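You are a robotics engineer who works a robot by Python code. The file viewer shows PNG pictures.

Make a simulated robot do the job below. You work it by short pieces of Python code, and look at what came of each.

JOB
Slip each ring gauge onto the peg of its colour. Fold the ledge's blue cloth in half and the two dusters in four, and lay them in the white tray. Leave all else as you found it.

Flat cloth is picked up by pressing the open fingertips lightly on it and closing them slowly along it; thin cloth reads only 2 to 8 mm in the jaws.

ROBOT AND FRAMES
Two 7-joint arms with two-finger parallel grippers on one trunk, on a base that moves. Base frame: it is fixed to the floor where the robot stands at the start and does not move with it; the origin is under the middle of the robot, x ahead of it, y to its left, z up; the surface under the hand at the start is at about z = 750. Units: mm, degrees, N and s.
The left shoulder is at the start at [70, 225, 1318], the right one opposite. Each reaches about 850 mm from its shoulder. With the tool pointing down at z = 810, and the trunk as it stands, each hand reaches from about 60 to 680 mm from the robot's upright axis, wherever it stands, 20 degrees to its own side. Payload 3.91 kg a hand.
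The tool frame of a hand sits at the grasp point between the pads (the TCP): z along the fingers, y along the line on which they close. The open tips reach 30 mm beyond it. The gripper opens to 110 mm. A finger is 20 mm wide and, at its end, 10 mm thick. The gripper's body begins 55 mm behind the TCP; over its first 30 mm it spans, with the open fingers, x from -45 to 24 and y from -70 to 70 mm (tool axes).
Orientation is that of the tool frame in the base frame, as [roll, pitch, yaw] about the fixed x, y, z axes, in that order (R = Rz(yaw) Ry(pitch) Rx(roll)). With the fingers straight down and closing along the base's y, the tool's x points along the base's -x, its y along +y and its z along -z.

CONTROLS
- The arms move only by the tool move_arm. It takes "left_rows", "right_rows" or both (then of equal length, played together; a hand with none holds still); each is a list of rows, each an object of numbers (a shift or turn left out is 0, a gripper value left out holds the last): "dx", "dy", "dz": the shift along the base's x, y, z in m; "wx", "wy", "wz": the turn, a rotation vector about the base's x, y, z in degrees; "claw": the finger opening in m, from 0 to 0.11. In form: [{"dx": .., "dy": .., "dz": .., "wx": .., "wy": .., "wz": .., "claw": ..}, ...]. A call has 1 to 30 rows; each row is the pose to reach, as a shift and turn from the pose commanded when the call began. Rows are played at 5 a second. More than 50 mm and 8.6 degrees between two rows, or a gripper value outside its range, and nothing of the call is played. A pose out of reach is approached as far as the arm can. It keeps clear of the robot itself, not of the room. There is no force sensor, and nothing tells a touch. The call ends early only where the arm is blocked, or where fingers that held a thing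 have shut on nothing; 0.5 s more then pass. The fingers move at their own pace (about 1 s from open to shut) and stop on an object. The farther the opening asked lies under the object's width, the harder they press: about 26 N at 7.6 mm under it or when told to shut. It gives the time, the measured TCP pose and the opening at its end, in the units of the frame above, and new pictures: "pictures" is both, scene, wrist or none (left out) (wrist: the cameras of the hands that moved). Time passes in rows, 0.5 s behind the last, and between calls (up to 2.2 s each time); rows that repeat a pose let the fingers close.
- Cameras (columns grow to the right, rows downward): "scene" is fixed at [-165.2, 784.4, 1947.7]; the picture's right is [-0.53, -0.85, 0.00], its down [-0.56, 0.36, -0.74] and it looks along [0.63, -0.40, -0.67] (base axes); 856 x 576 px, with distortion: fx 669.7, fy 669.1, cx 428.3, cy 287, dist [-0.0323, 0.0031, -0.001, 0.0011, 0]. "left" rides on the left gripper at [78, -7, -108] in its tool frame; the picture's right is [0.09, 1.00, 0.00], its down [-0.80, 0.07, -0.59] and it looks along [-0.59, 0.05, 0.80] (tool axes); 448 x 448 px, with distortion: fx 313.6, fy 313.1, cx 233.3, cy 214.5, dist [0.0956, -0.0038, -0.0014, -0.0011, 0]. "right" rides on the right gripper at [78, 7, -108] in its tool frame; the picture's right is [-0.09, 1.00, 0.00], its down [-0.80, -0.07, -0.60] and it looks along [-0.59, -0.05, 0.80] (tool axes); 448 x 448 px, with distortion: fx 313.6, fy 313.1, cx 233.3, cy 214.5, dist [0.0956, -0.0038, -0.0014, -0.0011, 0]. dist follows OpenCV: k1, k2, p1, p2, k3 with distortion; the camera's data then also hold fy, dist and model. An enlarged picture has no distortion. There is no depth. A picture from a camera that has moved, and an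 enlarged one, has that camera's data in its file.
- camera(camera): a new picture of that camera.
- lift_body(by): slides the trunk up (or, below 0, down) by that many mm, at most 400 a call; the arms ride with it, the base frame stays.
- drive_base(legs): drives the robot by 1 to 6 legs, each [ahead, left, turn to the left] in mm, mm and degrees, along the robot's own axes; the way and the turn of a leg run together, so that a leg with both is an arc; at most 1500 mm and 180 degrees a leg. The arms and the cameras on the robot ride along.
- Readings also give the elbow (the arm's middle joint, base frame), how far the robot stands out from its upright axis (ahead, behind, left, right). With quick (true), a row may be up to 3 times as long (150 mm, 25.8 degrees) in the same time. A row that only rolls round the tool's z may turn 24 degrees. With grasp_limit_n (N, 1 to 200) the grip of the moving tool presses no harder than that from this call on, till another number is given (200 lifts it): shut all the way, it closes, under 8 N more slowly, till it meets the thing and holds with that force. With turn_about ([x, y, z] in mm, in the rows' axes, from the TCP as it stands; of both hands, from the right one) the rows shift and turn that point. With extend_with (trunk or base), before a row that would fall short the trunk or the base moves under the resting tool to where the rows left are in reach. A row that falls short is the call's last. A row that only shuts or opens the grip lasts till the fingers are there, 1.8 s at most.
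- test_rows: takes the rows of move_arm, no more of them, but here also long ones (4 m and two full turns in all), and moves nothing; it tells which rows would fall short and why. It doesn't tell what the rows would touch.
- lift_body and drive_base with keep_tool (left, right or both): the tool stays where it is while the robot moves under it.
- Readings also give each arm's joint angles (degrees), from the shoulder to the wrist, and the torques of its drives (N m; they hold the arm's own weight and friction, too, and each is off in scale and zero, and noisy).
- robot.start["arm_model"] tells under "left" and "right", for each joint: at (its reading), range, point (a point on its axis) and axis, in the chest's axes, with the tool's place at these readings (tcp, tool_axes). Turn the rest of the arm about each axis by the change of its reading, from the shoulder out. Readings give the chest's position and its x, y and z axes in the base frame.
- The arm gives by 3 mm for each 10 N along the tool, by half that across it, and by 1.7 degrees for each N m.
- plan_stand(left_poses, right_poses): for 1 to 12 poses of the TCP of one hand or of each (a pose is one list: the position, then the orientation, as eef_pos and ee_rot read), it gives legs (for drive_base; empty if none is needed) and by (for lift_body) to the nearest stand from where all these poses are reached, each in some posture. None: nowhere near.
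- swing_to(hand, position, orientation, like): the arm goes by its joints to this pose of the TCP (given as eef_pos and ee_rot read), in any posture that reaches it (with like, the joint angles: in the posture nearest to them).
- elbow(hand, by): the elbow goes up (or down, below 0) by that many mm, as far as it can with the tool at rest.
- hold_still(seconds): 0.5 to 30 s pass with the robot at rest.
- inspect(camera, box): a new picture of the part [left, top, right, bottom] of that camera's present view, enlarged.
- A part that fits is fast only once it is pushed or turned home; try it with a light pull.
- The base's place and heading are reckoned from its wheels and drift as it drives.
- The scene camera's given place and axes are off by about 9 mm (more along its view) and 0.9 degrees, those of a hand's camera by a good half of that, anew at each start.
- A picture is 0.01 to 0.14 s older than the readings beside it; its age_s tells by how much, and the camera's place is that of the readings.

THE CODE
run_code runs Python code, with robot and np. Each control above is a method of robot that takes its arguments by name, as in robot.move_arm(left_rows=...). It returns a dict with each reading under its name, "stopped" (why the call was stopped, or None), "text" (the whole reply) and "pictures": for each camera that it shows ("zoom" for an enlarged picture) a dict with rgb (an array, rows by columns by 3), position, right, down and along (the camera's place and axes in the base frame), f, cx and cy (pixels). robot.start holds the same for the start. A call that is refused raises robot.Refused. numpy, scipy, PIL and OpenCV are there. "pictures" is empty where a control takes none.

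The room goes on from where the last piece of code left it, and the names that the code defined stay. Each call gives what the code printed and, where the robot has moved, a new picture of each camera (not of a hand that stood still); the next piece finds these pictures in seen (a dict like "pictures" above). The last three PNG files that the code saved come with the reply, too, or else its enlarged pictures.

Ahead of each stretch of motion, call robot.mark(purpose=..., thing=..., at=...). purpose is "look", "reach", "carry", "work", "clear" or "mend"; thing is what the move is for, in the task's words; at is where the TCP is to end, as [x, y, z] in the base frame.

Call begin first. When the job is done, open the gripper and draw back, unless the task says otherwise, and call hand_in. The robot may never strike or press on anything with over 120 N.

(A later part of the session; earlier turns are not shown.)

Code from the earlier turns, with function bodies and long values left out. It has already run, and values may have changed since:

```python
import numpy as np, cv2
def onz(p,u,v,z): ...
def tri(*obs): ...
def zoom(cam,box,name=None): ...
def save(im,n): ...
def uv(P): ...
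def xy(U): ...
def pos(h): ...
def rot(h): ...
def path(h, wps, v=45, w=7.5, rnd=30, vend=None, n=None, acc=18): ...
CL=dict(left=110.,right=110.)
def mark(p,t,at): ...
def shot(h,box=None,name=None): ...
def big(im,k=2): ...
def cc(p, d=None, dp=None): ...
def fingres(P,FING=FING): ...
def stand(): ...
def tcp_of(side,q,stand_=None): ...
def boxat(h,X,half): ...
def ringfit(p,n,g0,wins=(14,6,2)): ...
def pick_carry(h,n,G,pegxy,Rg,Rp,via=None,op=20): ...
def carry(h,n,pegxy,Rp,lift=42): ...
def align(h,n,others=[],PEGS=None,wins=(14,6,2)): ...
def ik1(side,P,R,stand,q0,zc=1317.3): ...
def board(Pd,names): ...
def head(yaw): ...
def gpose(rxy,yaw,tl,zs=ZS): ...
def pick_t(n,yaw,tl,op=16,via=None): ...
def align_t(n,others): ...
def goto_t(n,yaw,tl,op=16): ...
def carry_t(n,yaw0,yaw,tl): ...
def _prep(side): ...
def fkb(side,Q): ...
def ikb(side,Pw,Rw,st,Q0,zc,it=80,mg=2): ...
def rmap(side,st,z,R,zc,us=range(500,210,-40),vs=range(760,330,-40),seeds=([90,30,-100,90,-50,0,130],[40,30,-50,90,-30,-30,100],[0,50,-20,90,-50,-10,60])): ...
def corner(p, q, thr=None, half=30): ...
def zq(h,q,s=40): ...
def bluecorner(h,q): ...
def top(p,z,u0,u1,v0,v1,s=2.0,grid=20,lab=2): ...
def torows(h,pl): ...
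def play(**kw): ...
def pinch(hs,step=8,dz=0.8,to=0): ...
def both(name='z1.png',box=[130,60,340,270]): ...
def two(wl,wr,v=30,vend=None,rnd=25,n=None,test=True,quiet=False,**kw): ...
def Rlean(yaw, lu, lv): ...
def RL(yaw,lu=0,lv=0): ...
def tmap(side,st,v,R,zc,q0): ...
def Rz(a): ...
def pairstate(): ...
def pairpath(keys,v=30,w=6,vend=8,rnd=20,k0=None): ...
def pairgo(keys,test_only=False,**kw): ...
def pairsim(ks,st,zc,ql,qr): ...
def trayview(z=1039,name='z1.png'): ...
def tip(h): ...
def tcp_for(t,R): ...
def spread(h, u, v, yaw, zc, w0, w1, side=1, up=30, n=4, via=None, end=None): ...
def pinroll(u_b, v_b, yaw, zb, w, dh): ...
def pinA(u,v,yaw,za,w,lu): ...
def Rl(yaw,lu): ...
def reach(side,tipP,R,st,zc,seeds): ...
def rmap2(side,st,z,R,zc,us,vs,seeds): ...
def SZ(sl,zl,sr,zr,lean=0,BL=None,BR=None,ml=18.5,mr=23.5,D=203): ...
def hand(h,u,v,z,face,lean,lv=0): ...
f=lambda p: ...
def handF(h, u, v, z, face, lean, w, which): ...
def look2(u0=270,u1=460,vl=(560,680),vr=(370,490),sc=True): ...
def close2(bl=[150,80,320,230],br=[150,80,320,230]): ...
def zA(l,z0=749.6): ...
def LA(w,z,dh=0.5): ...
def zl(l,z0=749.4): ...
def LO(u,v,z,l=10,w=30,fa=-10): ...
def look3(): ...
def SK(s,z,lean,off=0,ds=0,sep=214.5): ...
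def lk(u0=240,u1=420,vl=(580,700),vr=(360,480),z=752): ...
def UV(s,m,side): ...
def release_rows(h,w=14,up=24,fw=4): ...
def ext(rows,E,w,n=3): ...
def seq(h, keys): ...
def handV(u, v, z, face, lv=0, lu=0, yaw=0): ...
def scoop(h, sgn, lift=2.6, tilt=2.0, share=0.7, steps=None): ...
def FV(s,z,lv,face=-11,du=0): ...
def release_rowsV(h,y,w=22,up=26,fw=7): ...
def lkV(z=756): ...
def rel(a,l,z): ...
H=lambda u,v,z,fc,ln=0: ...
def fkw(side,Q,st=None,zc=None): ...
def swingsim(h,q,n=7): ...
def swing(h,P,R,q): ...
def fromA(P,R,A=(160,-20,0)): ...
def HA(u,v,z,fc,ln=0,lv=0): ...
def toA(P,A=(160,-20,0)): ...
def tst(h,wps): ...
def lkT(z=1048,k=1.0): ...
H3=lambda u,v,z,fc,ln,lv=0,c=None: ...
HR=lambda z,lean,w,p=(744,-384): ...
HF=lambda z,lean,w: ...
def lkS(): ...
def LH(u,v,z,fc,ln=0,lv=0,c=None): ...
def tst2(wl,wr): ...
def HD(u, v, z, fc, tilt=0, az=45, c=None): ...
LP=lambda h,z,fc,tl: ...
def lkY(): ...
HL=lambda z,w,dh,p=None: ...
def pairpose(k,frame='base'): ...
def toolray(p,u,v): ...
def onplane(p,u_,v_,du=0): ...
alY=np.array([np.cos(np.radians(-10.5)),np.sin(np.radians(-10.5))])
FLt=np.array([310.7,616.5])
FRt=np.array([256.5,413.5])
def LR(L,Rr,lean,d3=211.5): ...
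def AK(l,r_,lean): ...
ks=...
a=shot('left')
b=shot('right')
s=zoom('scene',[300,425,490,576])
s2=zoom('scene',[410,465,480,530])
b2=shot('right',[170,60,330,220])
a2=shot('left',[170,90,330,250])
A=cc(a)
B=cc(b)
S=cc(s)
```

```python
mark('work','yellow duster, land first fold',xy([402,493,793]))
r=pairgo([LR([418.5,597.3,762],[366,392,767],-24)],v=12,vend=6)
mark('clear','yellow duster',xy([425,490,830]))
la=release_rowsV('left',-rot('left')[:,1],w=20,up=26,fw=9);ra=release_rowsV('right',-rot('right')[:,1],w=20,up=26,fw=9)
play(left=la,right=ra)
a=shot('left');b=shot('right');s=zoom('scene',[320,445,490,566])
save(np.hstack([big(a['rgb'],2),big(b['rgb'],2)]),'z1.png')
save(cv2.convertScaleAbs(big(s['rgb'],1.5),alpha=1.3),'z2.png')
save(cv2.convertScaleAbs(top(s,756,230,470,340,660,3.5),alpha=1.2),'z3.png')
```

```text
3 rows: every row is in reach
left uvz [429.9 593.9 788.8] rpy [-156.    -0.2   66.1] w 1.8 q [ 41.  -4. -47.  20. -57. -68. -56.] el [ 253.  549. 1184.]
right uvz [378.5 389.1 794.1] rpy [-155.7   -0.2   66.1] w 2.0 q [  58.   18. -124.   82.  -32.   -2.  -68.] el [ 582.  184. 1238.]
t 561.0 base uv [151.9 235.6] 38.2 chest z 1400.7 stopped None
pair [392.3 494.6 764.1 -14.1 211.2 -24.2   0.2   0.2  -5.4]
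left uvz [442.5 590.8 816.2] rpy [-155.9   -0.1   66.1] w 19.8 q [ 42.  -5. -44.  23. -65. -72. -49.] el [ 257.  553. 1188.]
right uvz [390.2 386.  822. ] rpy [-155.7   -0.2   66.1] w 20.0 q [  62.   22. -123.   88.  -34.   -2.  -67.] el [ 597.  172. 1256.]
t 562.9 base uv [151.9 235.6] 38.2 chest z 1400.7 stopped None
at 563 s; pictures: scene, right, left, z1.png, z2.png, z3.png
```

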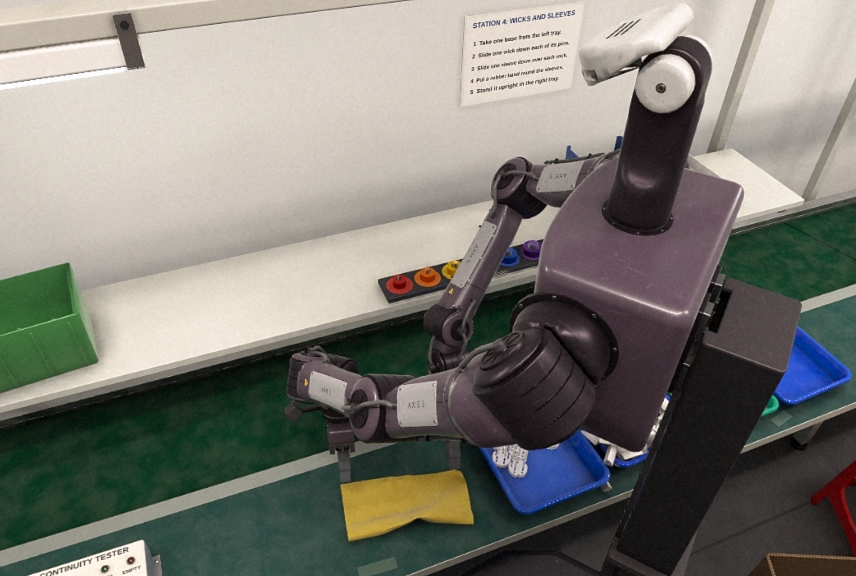

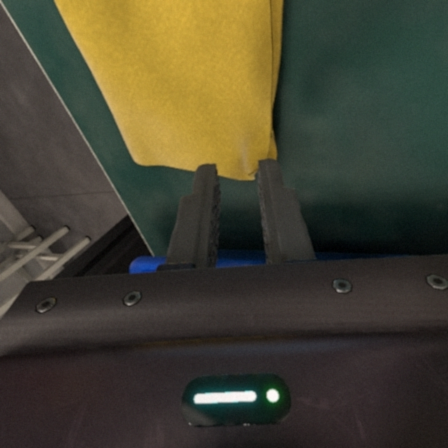

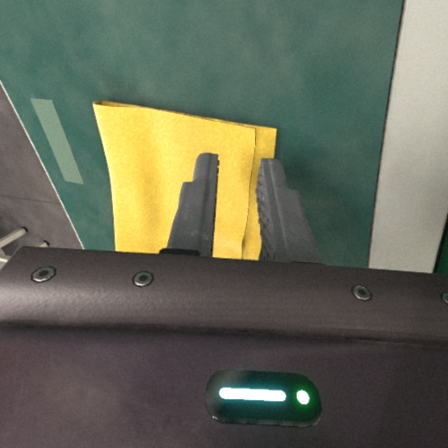

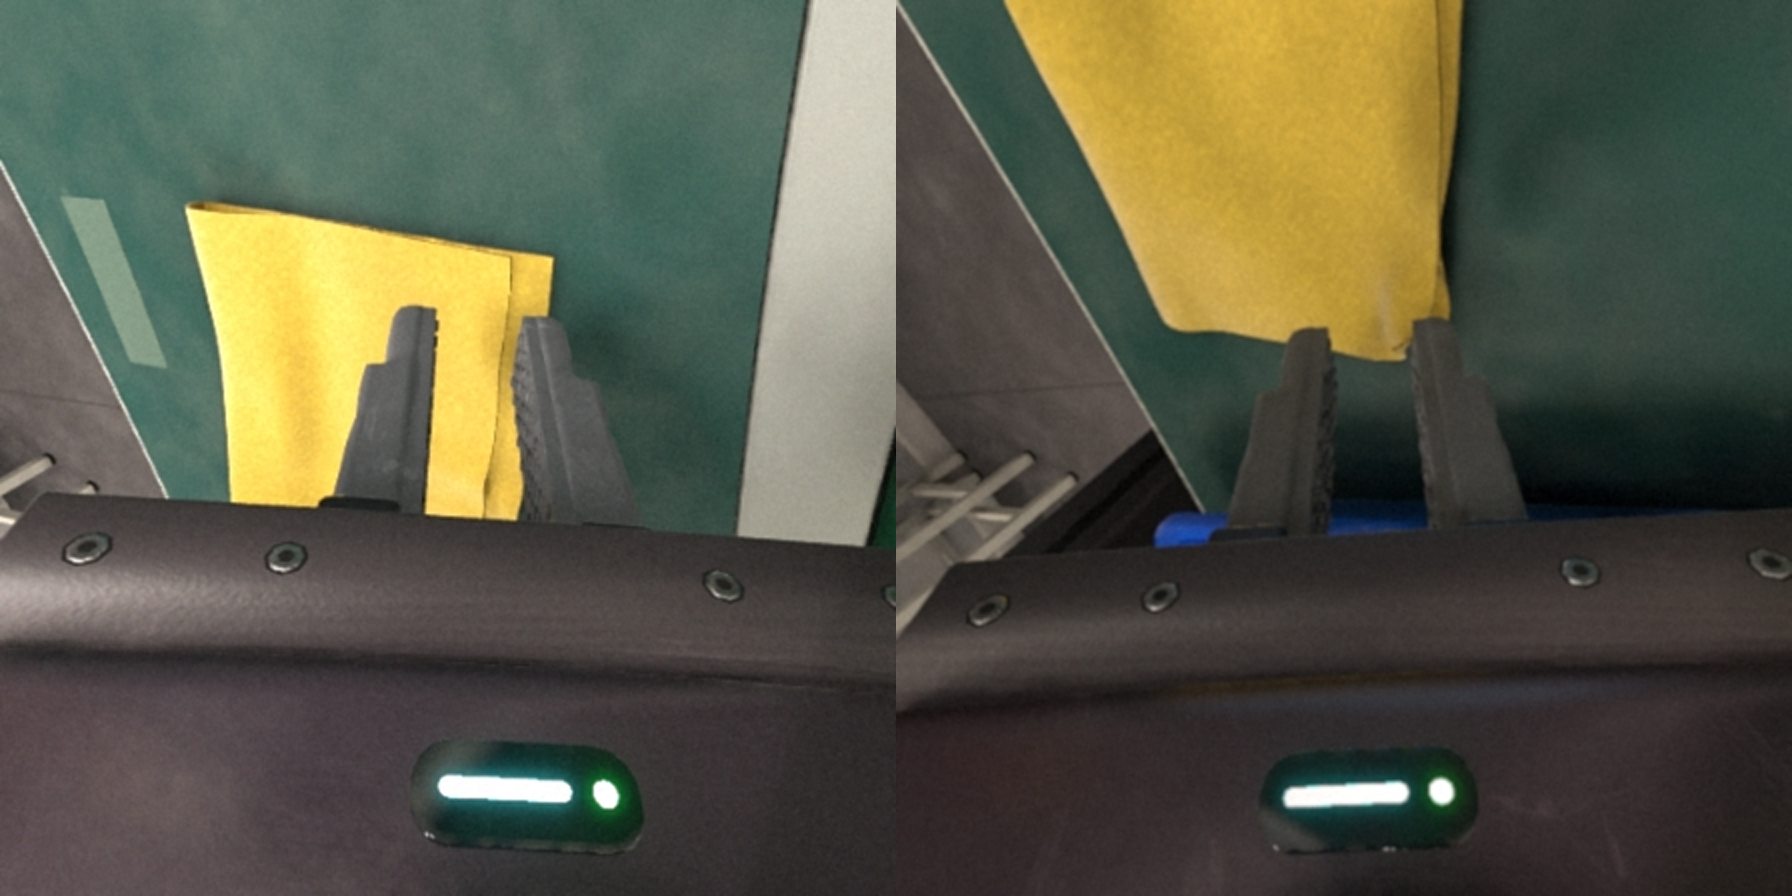

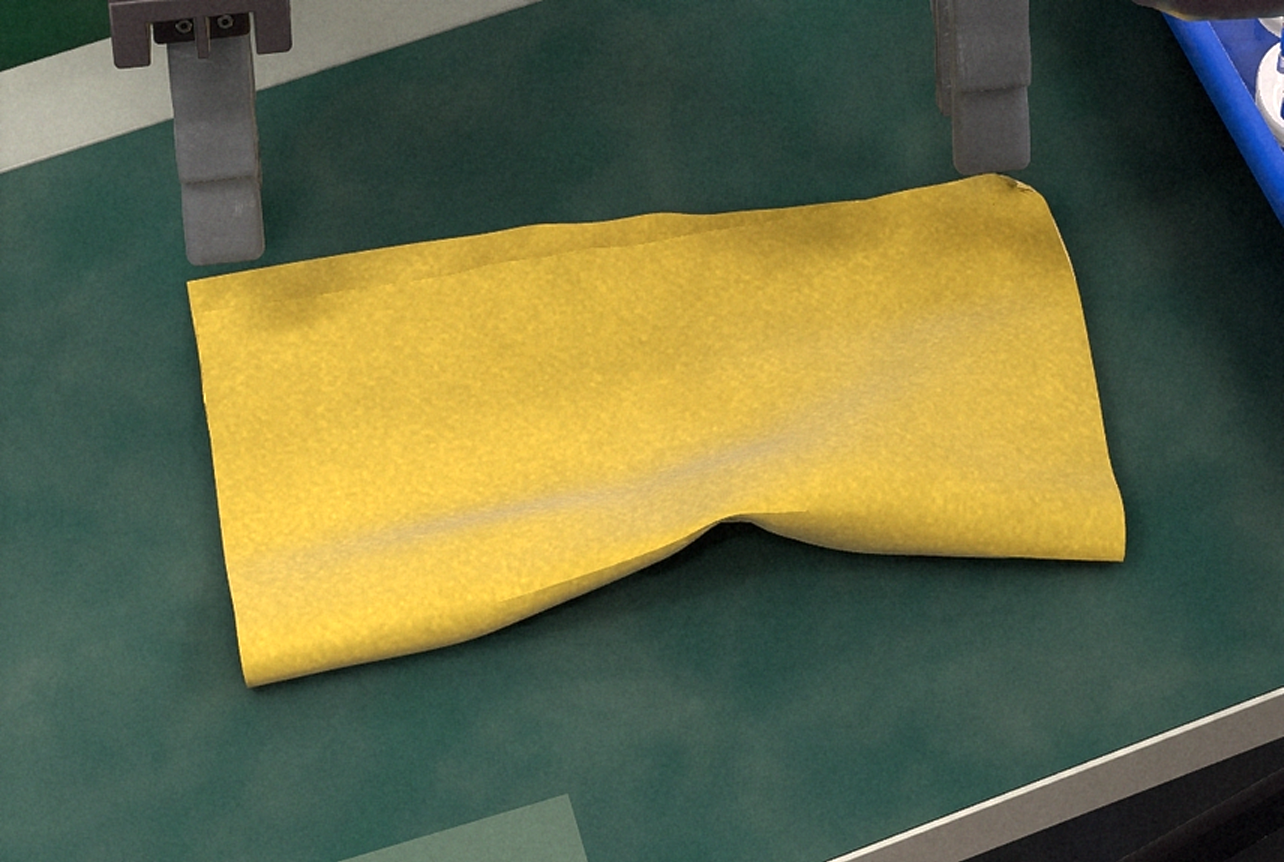

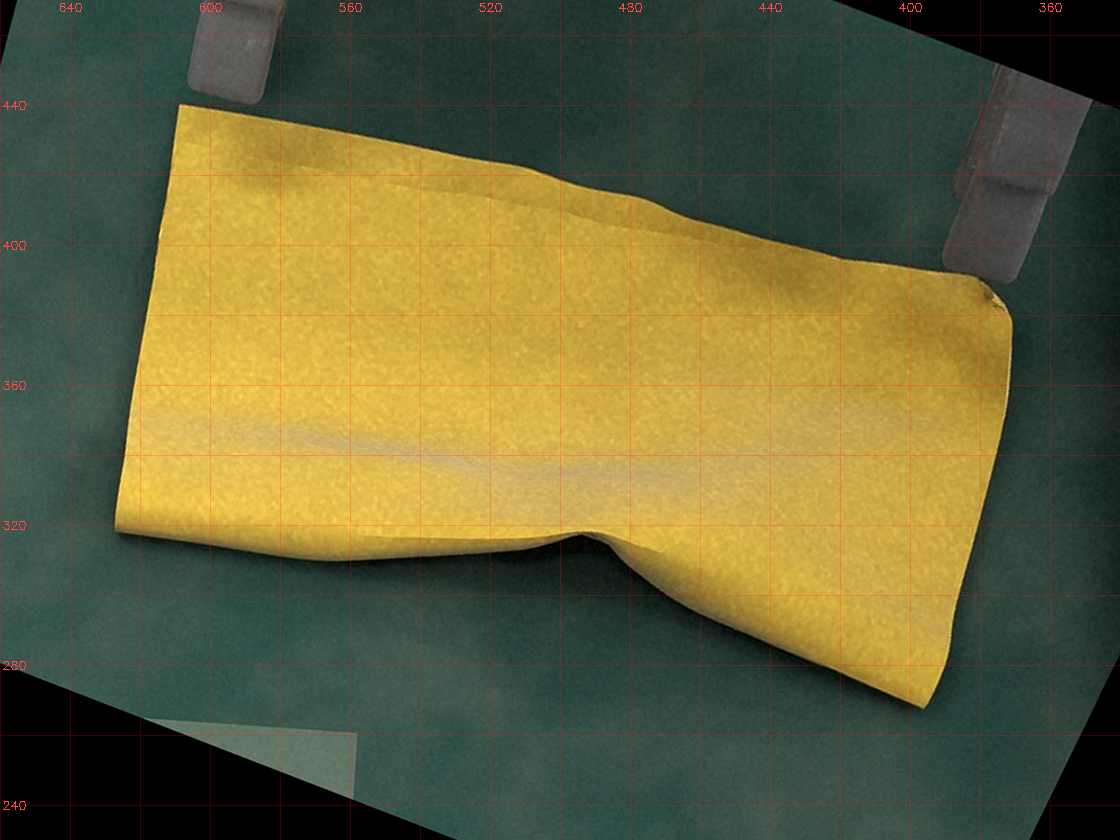

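```python
b2=shot('right',[200,120,300,220]);save(cv2.convertScaleAbs(big(b2['rgb'],2),alpha=1.7),'z1.png')
kp=handF('left',392,472,775,-13,-5,21,+1)
wl=[LH(430,560,812,-13,-14,0,21),LH(395,490,800,-13,-7,0,21),(kp[0],kp[1],21)]
wr=[H3(405,350,860,140,10,0,20),H3(440,300,915,65,0,0,30),H3(490,270,930,-10,0,0,42)]
la=path('left',wl,v=30);ra=path('right',wr,v=40,w=8.2)
print(len(la),len(ra))
N=len(ra);n=14
la=[(pos('left'),rot('left'),CL['left'])]*0+path('left',wl,v=30,n=N)
t=play(left=la,right=ra,test=True)
for i in range(0,N,2): print(i,uv(la[i][0]).round(0),uv(ra[i][0]).round(0),uv(ra[i][0]+ra[i][1]@[95,7,-108]).round(0))
```

```text
7 24
24 rows: every row is in reach
0 [442. 588. 819.] [393. 380. 833.] [468. 456. 930.]
2 [440. 578. 826.] [403. 359. 869.] [483. 422. 971.]
4 [438. 566. 834.] [412. 342. 895.] [499. 390. 999.]
6 [434. 554. 838.] [419. 332. 907.] [ 515.  359. 1011.]
8 [427. 541. 838.] [425. 322. 918.] [ 525.  325. 1023.]
10 [420. 528. 836.] [432. 312. 930.] [ 528.  292. 1036.]
12 [413. 515. 834.] [439. 302. 942.] [ 525.  260. 1050.]
14 [405. 502. 832.] [448. 295. 947.] [ 519.  232. 1055.]
16 [399. 491. 827.] [459. 289. 951.] [ 510.  208. 1059.]
18 [393. 483. 821.] [470. 282. 954.] [ 496.  191. 1062.]
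20 [389. 479. 813.] [481. 276. 957.] [ 480.  180. 1065.]
22 [386. 475. 808.] [488. 271. 959.] [ 469.  178. 1067.]
at 563 s; pictures: scene, z1.png
```

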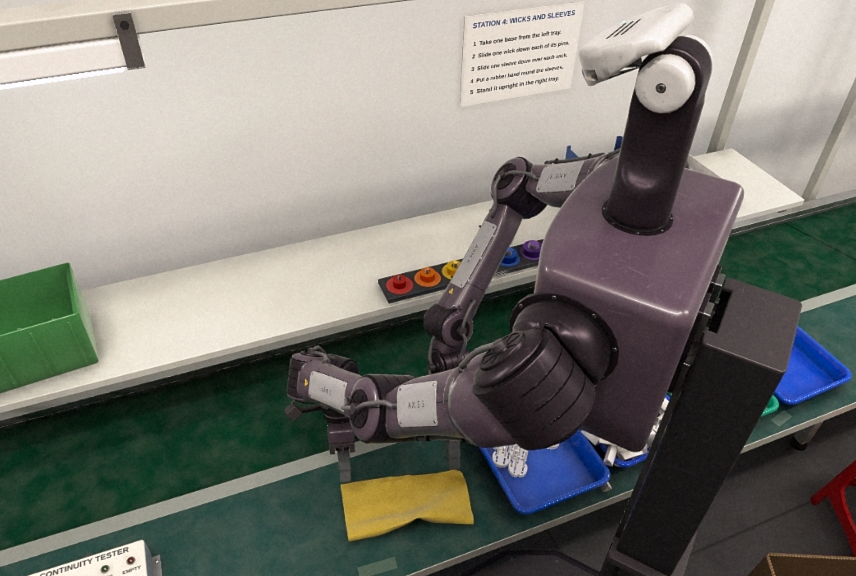

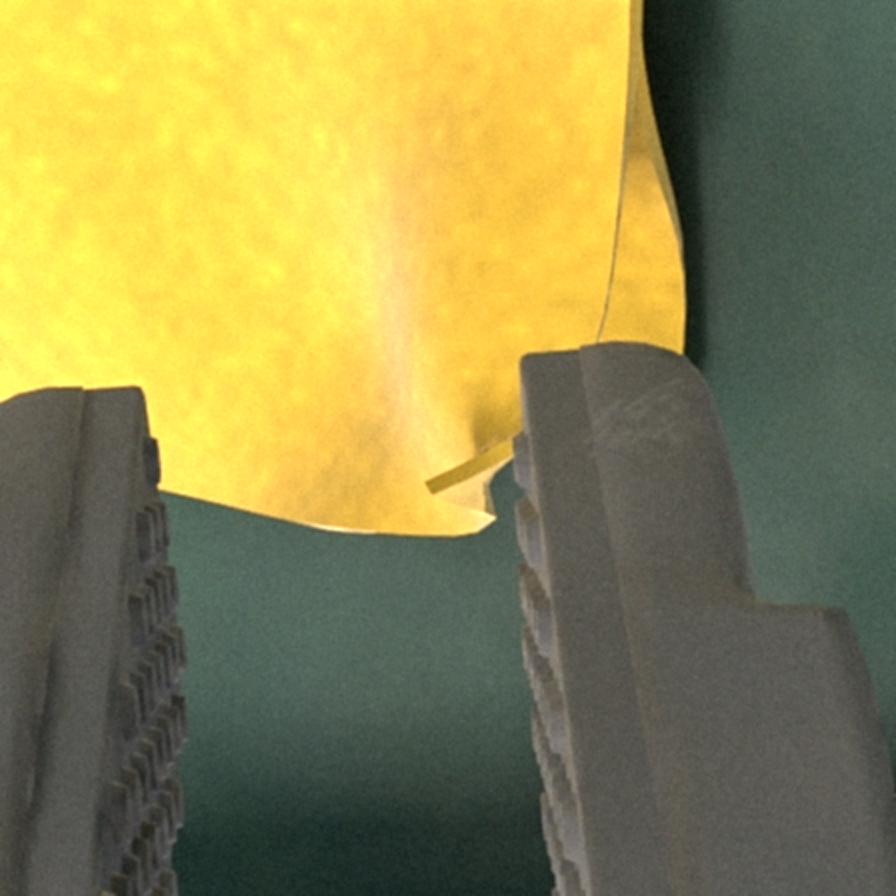

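```python
mark('reach','yellow duster, kink in the fold',kp[0])
play(left=la,right=ra)
a=shot('left');s=zoom('scene',[320,445,490,566])
save(big(a['rgb'],2),'z1.png')
save(cv2.convertScaleAbs(big(s['rgb'],1.5),alpha=1.3),'z2.png')
save(cv2.convertScaleAbs(top(a,756,250,450,400,600,4),alpha=1.0),'z3.png')
```

```text
left uvz [385.  473.2 806.2] rpy [-174.9   -0.3   67. ] w 19.8 q [ 11.  12. -45.  76. -58. -72. -41.] el [  95.  535. 1111.]
right uvz [490.  270.  959.8] rpy [ 179.9    0.1 -109.9] w 41.0 q [ 59.  54. -96. 123. -72. -32. 113.] el [ 617.   20. 1298.]
t 568.8 base uv [151.9 235.6] 38.2 chest z 1399.6 stopped None
at 569 s; pictures: scene, right, left, z1.png, z2.png, z3.png
```

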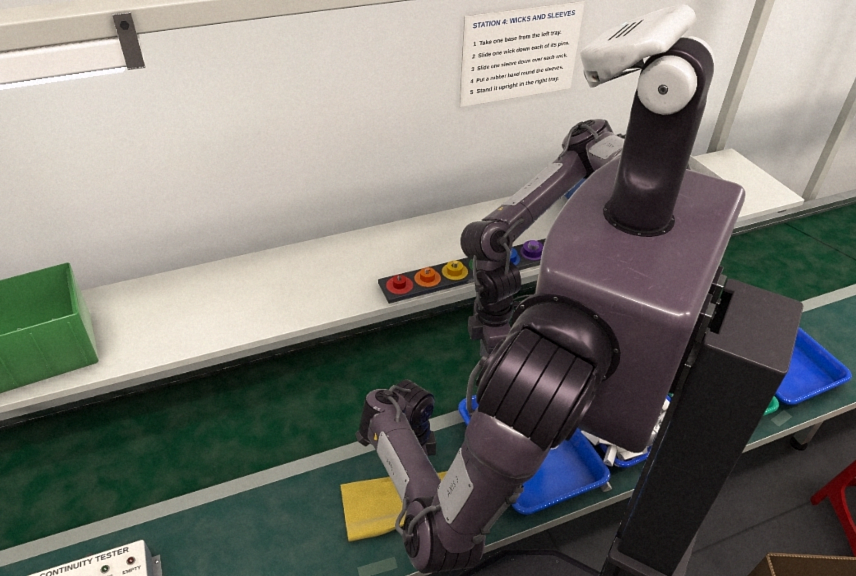

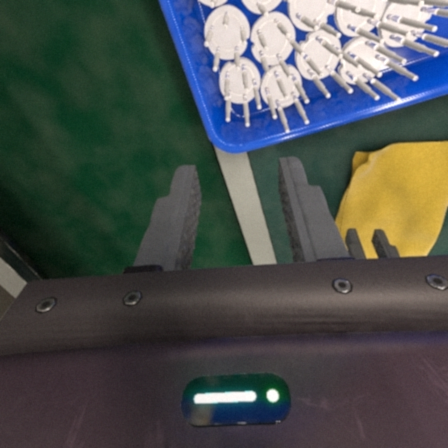

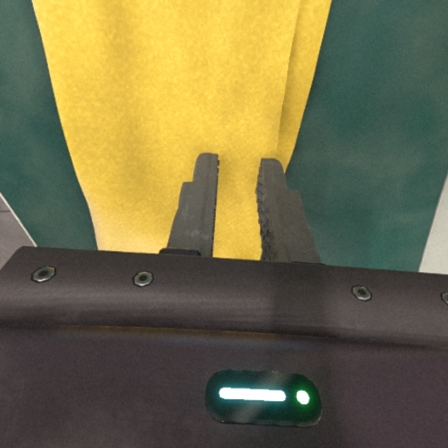

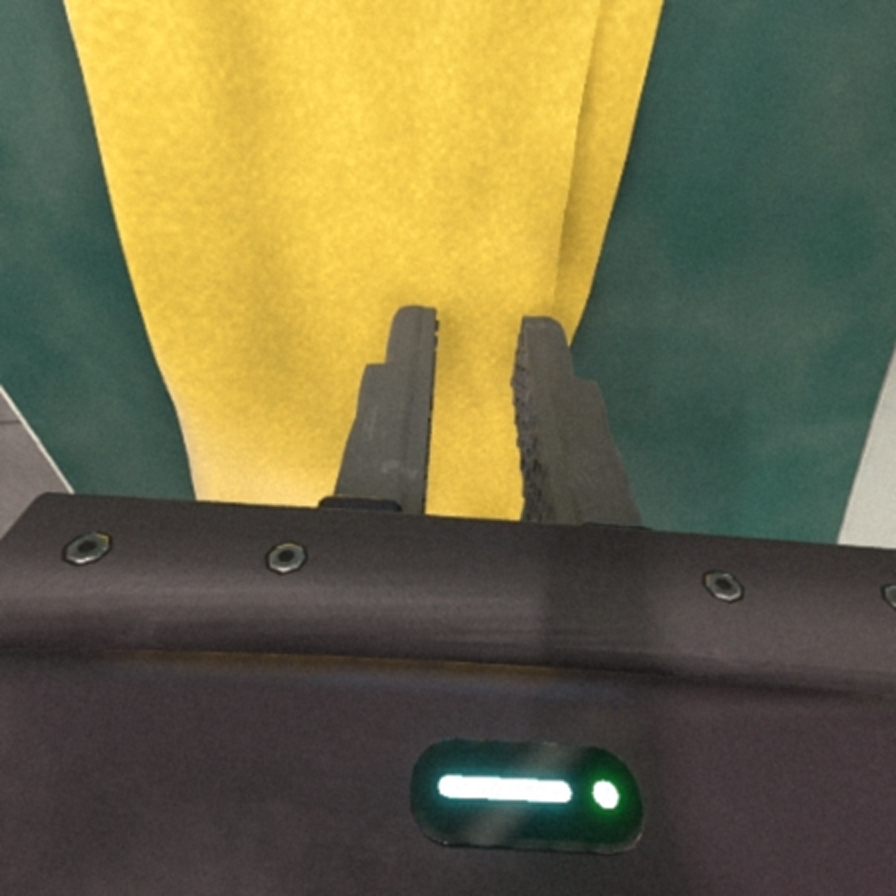

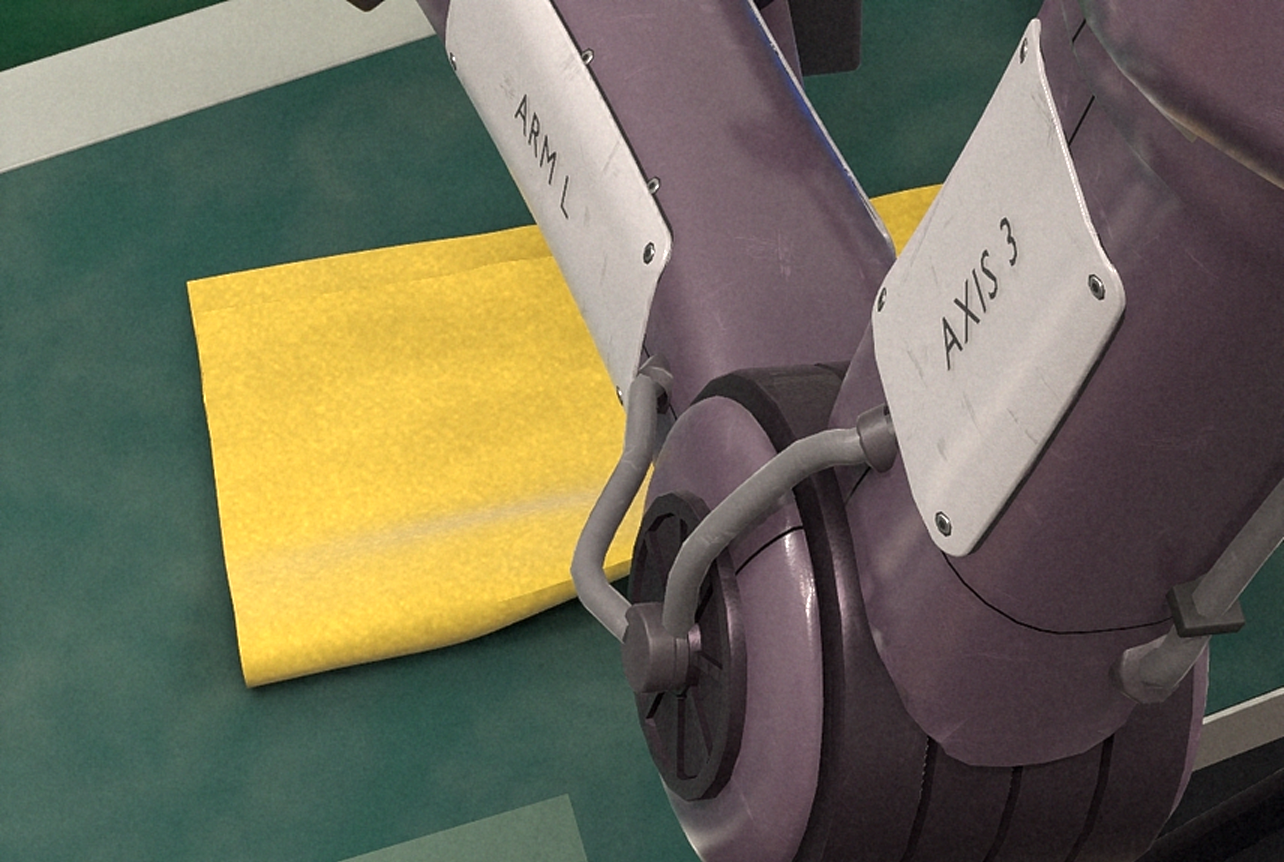

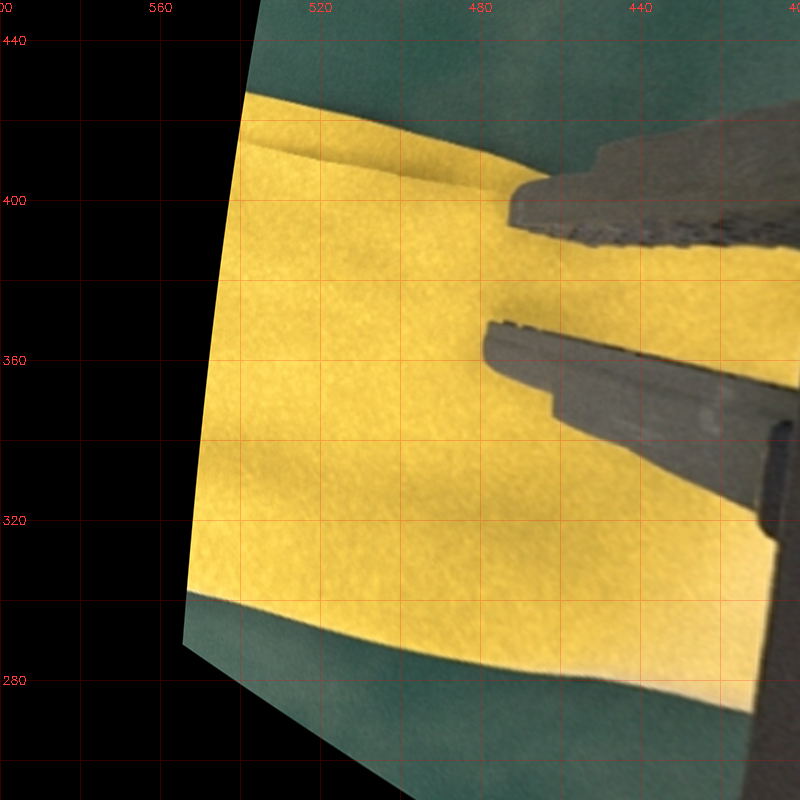

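```python
mark('work','yellow duster, smooth the first fold',xy([336,485,785]))
def SW(w,z=752.6,dzs=3.4): return handF('left',388,473,z,-13,-float(np.degrees(np.arcsin(dzs/(w+8)))),float(w),+1)
k0=SW(21,762);k1=SW(21)
rows=seq('left',[(k0,2),(k1,3)]);rows=[(p,R,21.) for p,R,c in rows]
rows+=[SW(w) for w in np.linspace(21,109,10)[1:]]
rows.append(rows[-1])
k2=SW(109,764);k3=SW(109,790)
rows+=[k2,k3]
t=play(left=rows,test=True)
if 'every row' in t['text']: play(left=rows)
a=shot('left');b=shot('right',[310,110,448,270]);s=zoom('scene',[320,445,490,566])
save(np.hstack([big(a['rgb'],2),cv2.resize(b['rgb'],(896,896))]),'z1.png')
save(cv2.convertScaleAbs(big(s['rgb'],1.5),alpha=1.3),'z2.png')
save(cv2.convertScaleAbs(top(a,756,250,450,380,600,4),alpha=1.0),'z3.png')
```

```text
17 rows: every row is in reach
left uvz [335.4 485.4 822. ] rpy [-178.5    0.4   67.4] w 109.0 q [  5.  22. -44.  90. -61. -68. -36.] el [  36.  557. 1119.]
right uvz [489.7 270.  959.9] rpy [ 179.9    0.1 -109.9] w 41.0 q [ 59.  54. -96. 123. -72. -32. 113.] el [ 617.   20. 1298.]
t 572.6 base uv [151.9 235.6] 38.2 chest z 1399.6 stopped None
at 573 s; pictures: scene, left, z1.png, z2.png, z3.png
```

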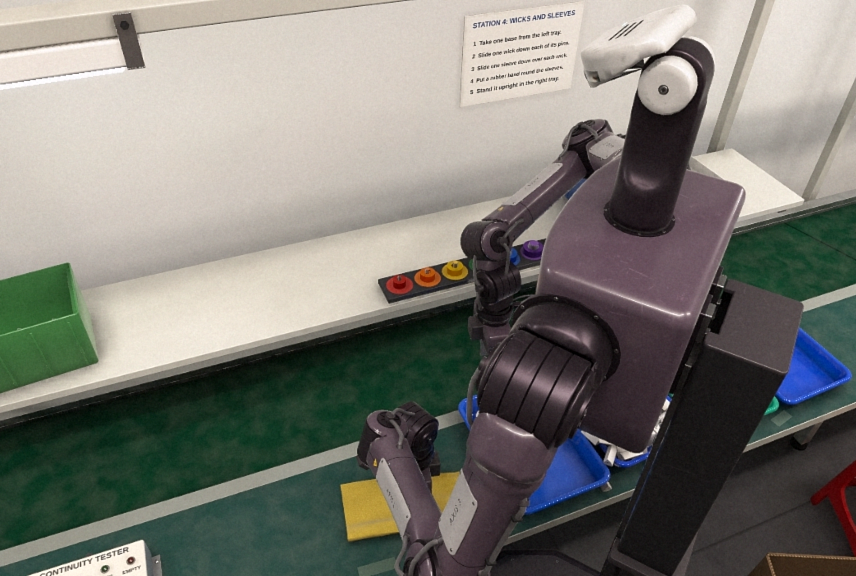

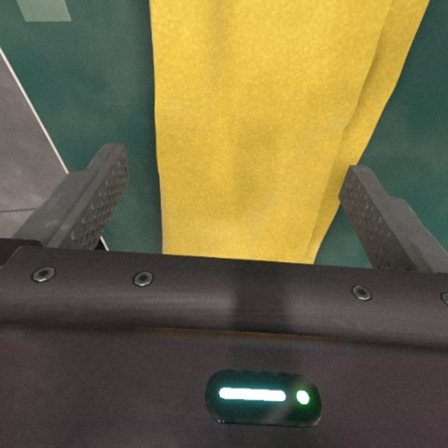

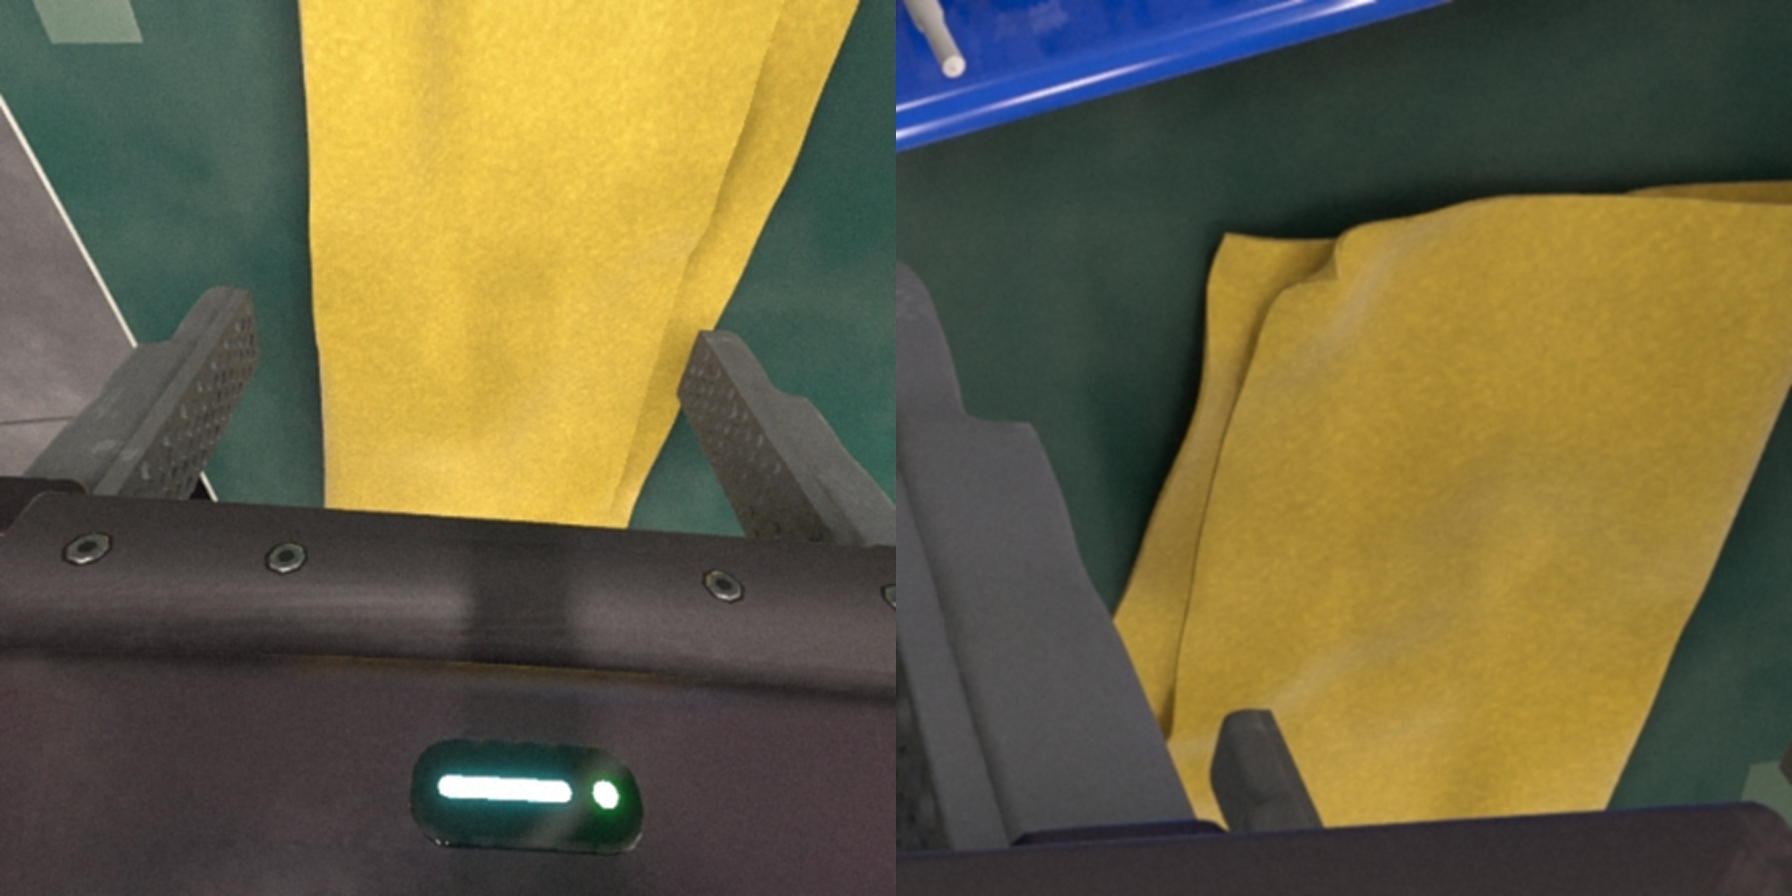

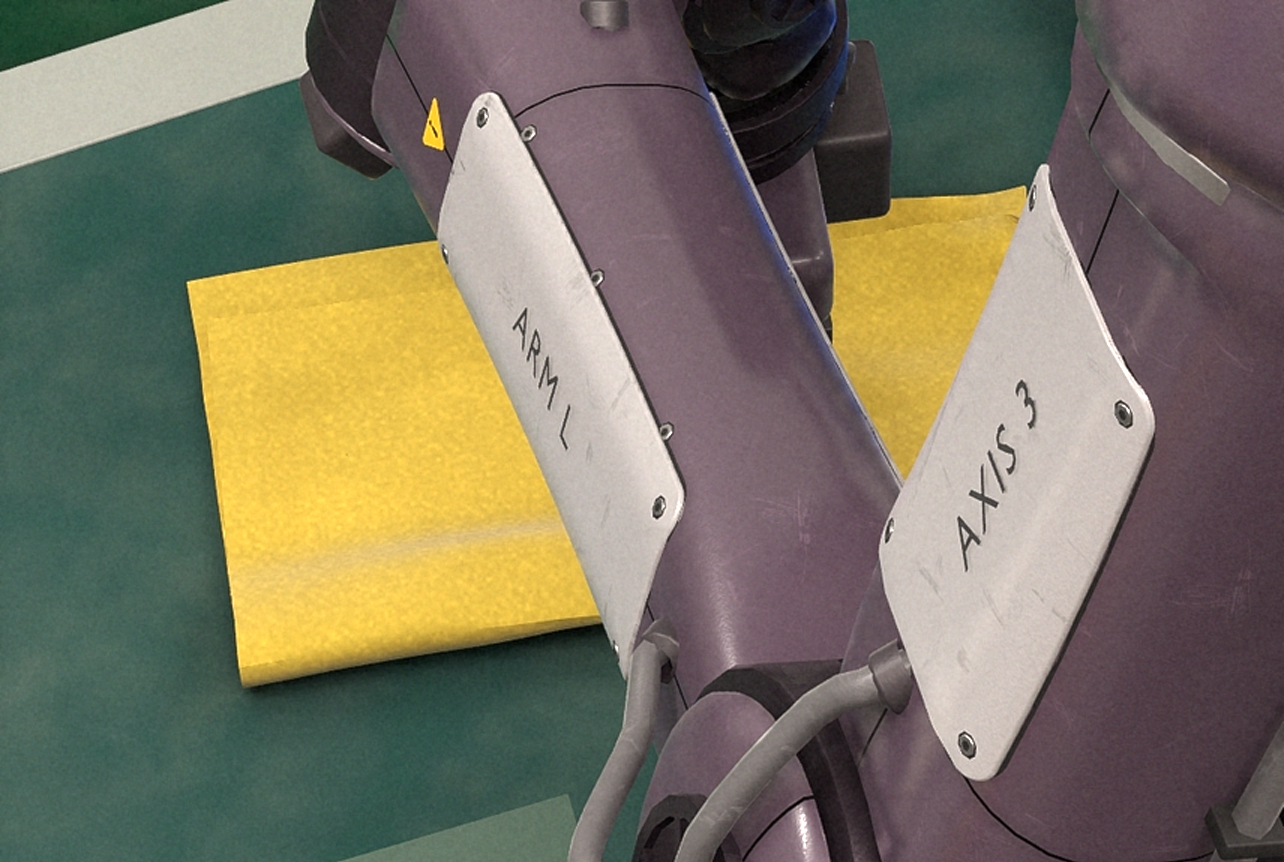

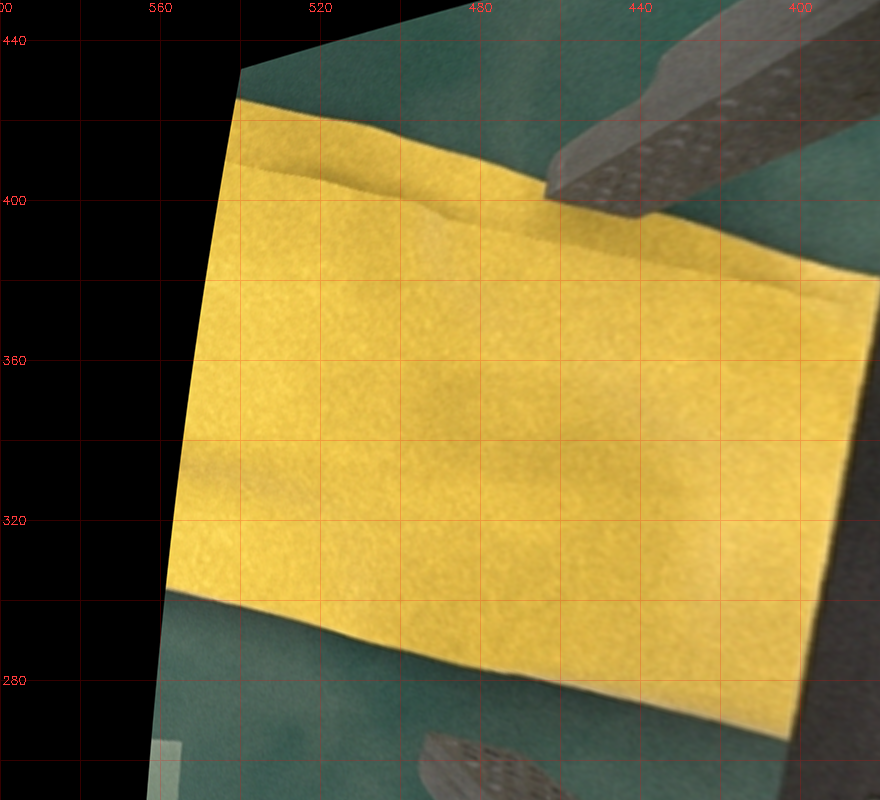

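```python
EH=handV(370,607,785,-11,0)
mark('reach','yellow duster, left end',EH[0])
mid_=handV(352,550,800,-56,0)
la=path('left',[(mid_[0],mid_[1],60),(EH[0],EH[1],34)],v=40,w=8.2)
t=play(left=la,test=True)
if 'every row' in t['text']: play(left=la)
a=shot('left');b=shot('right',[310,110,448,270]);s=zoom('scene',[320,445,490,566])
save(np.hstack([big(a['rgb'],2),cv2.resize(b['rgb'],(896,896))]),'z1.png')
save(cv2.convertScaleAbs(big(s['rgb'],1.5),alpha=1.3),'z2.png')
save(cv2.convertScaleAbs(np.hstack([top(a,755,250,460,530,670,4),top(b,755,250,460,350,490,4)]),alpha=1.0),'z3.png')
```

```text
13 rows: every row is in reach
left uvz [369.9 607.4 814.6] rpy [-179.9   -0.4  159.2] w 34.2 q [ -1.  10. -14.  81. -38. -75.   2.] el [  52.  499. 1103.]
right uvz [489.8 270.3 959.8] rpy [ 179.9    0.  -109.9] w 41.0 q [ 59.  54. -96. 123. -72. -32. 113.] el [ 617.   20. 1298.]
t 575.5 base uv [151.9 235.6] 38.2 chest z 1400.0 stopped None
at 576 s; pictures: scene, left, z1.png, z2.png, z3.png
```

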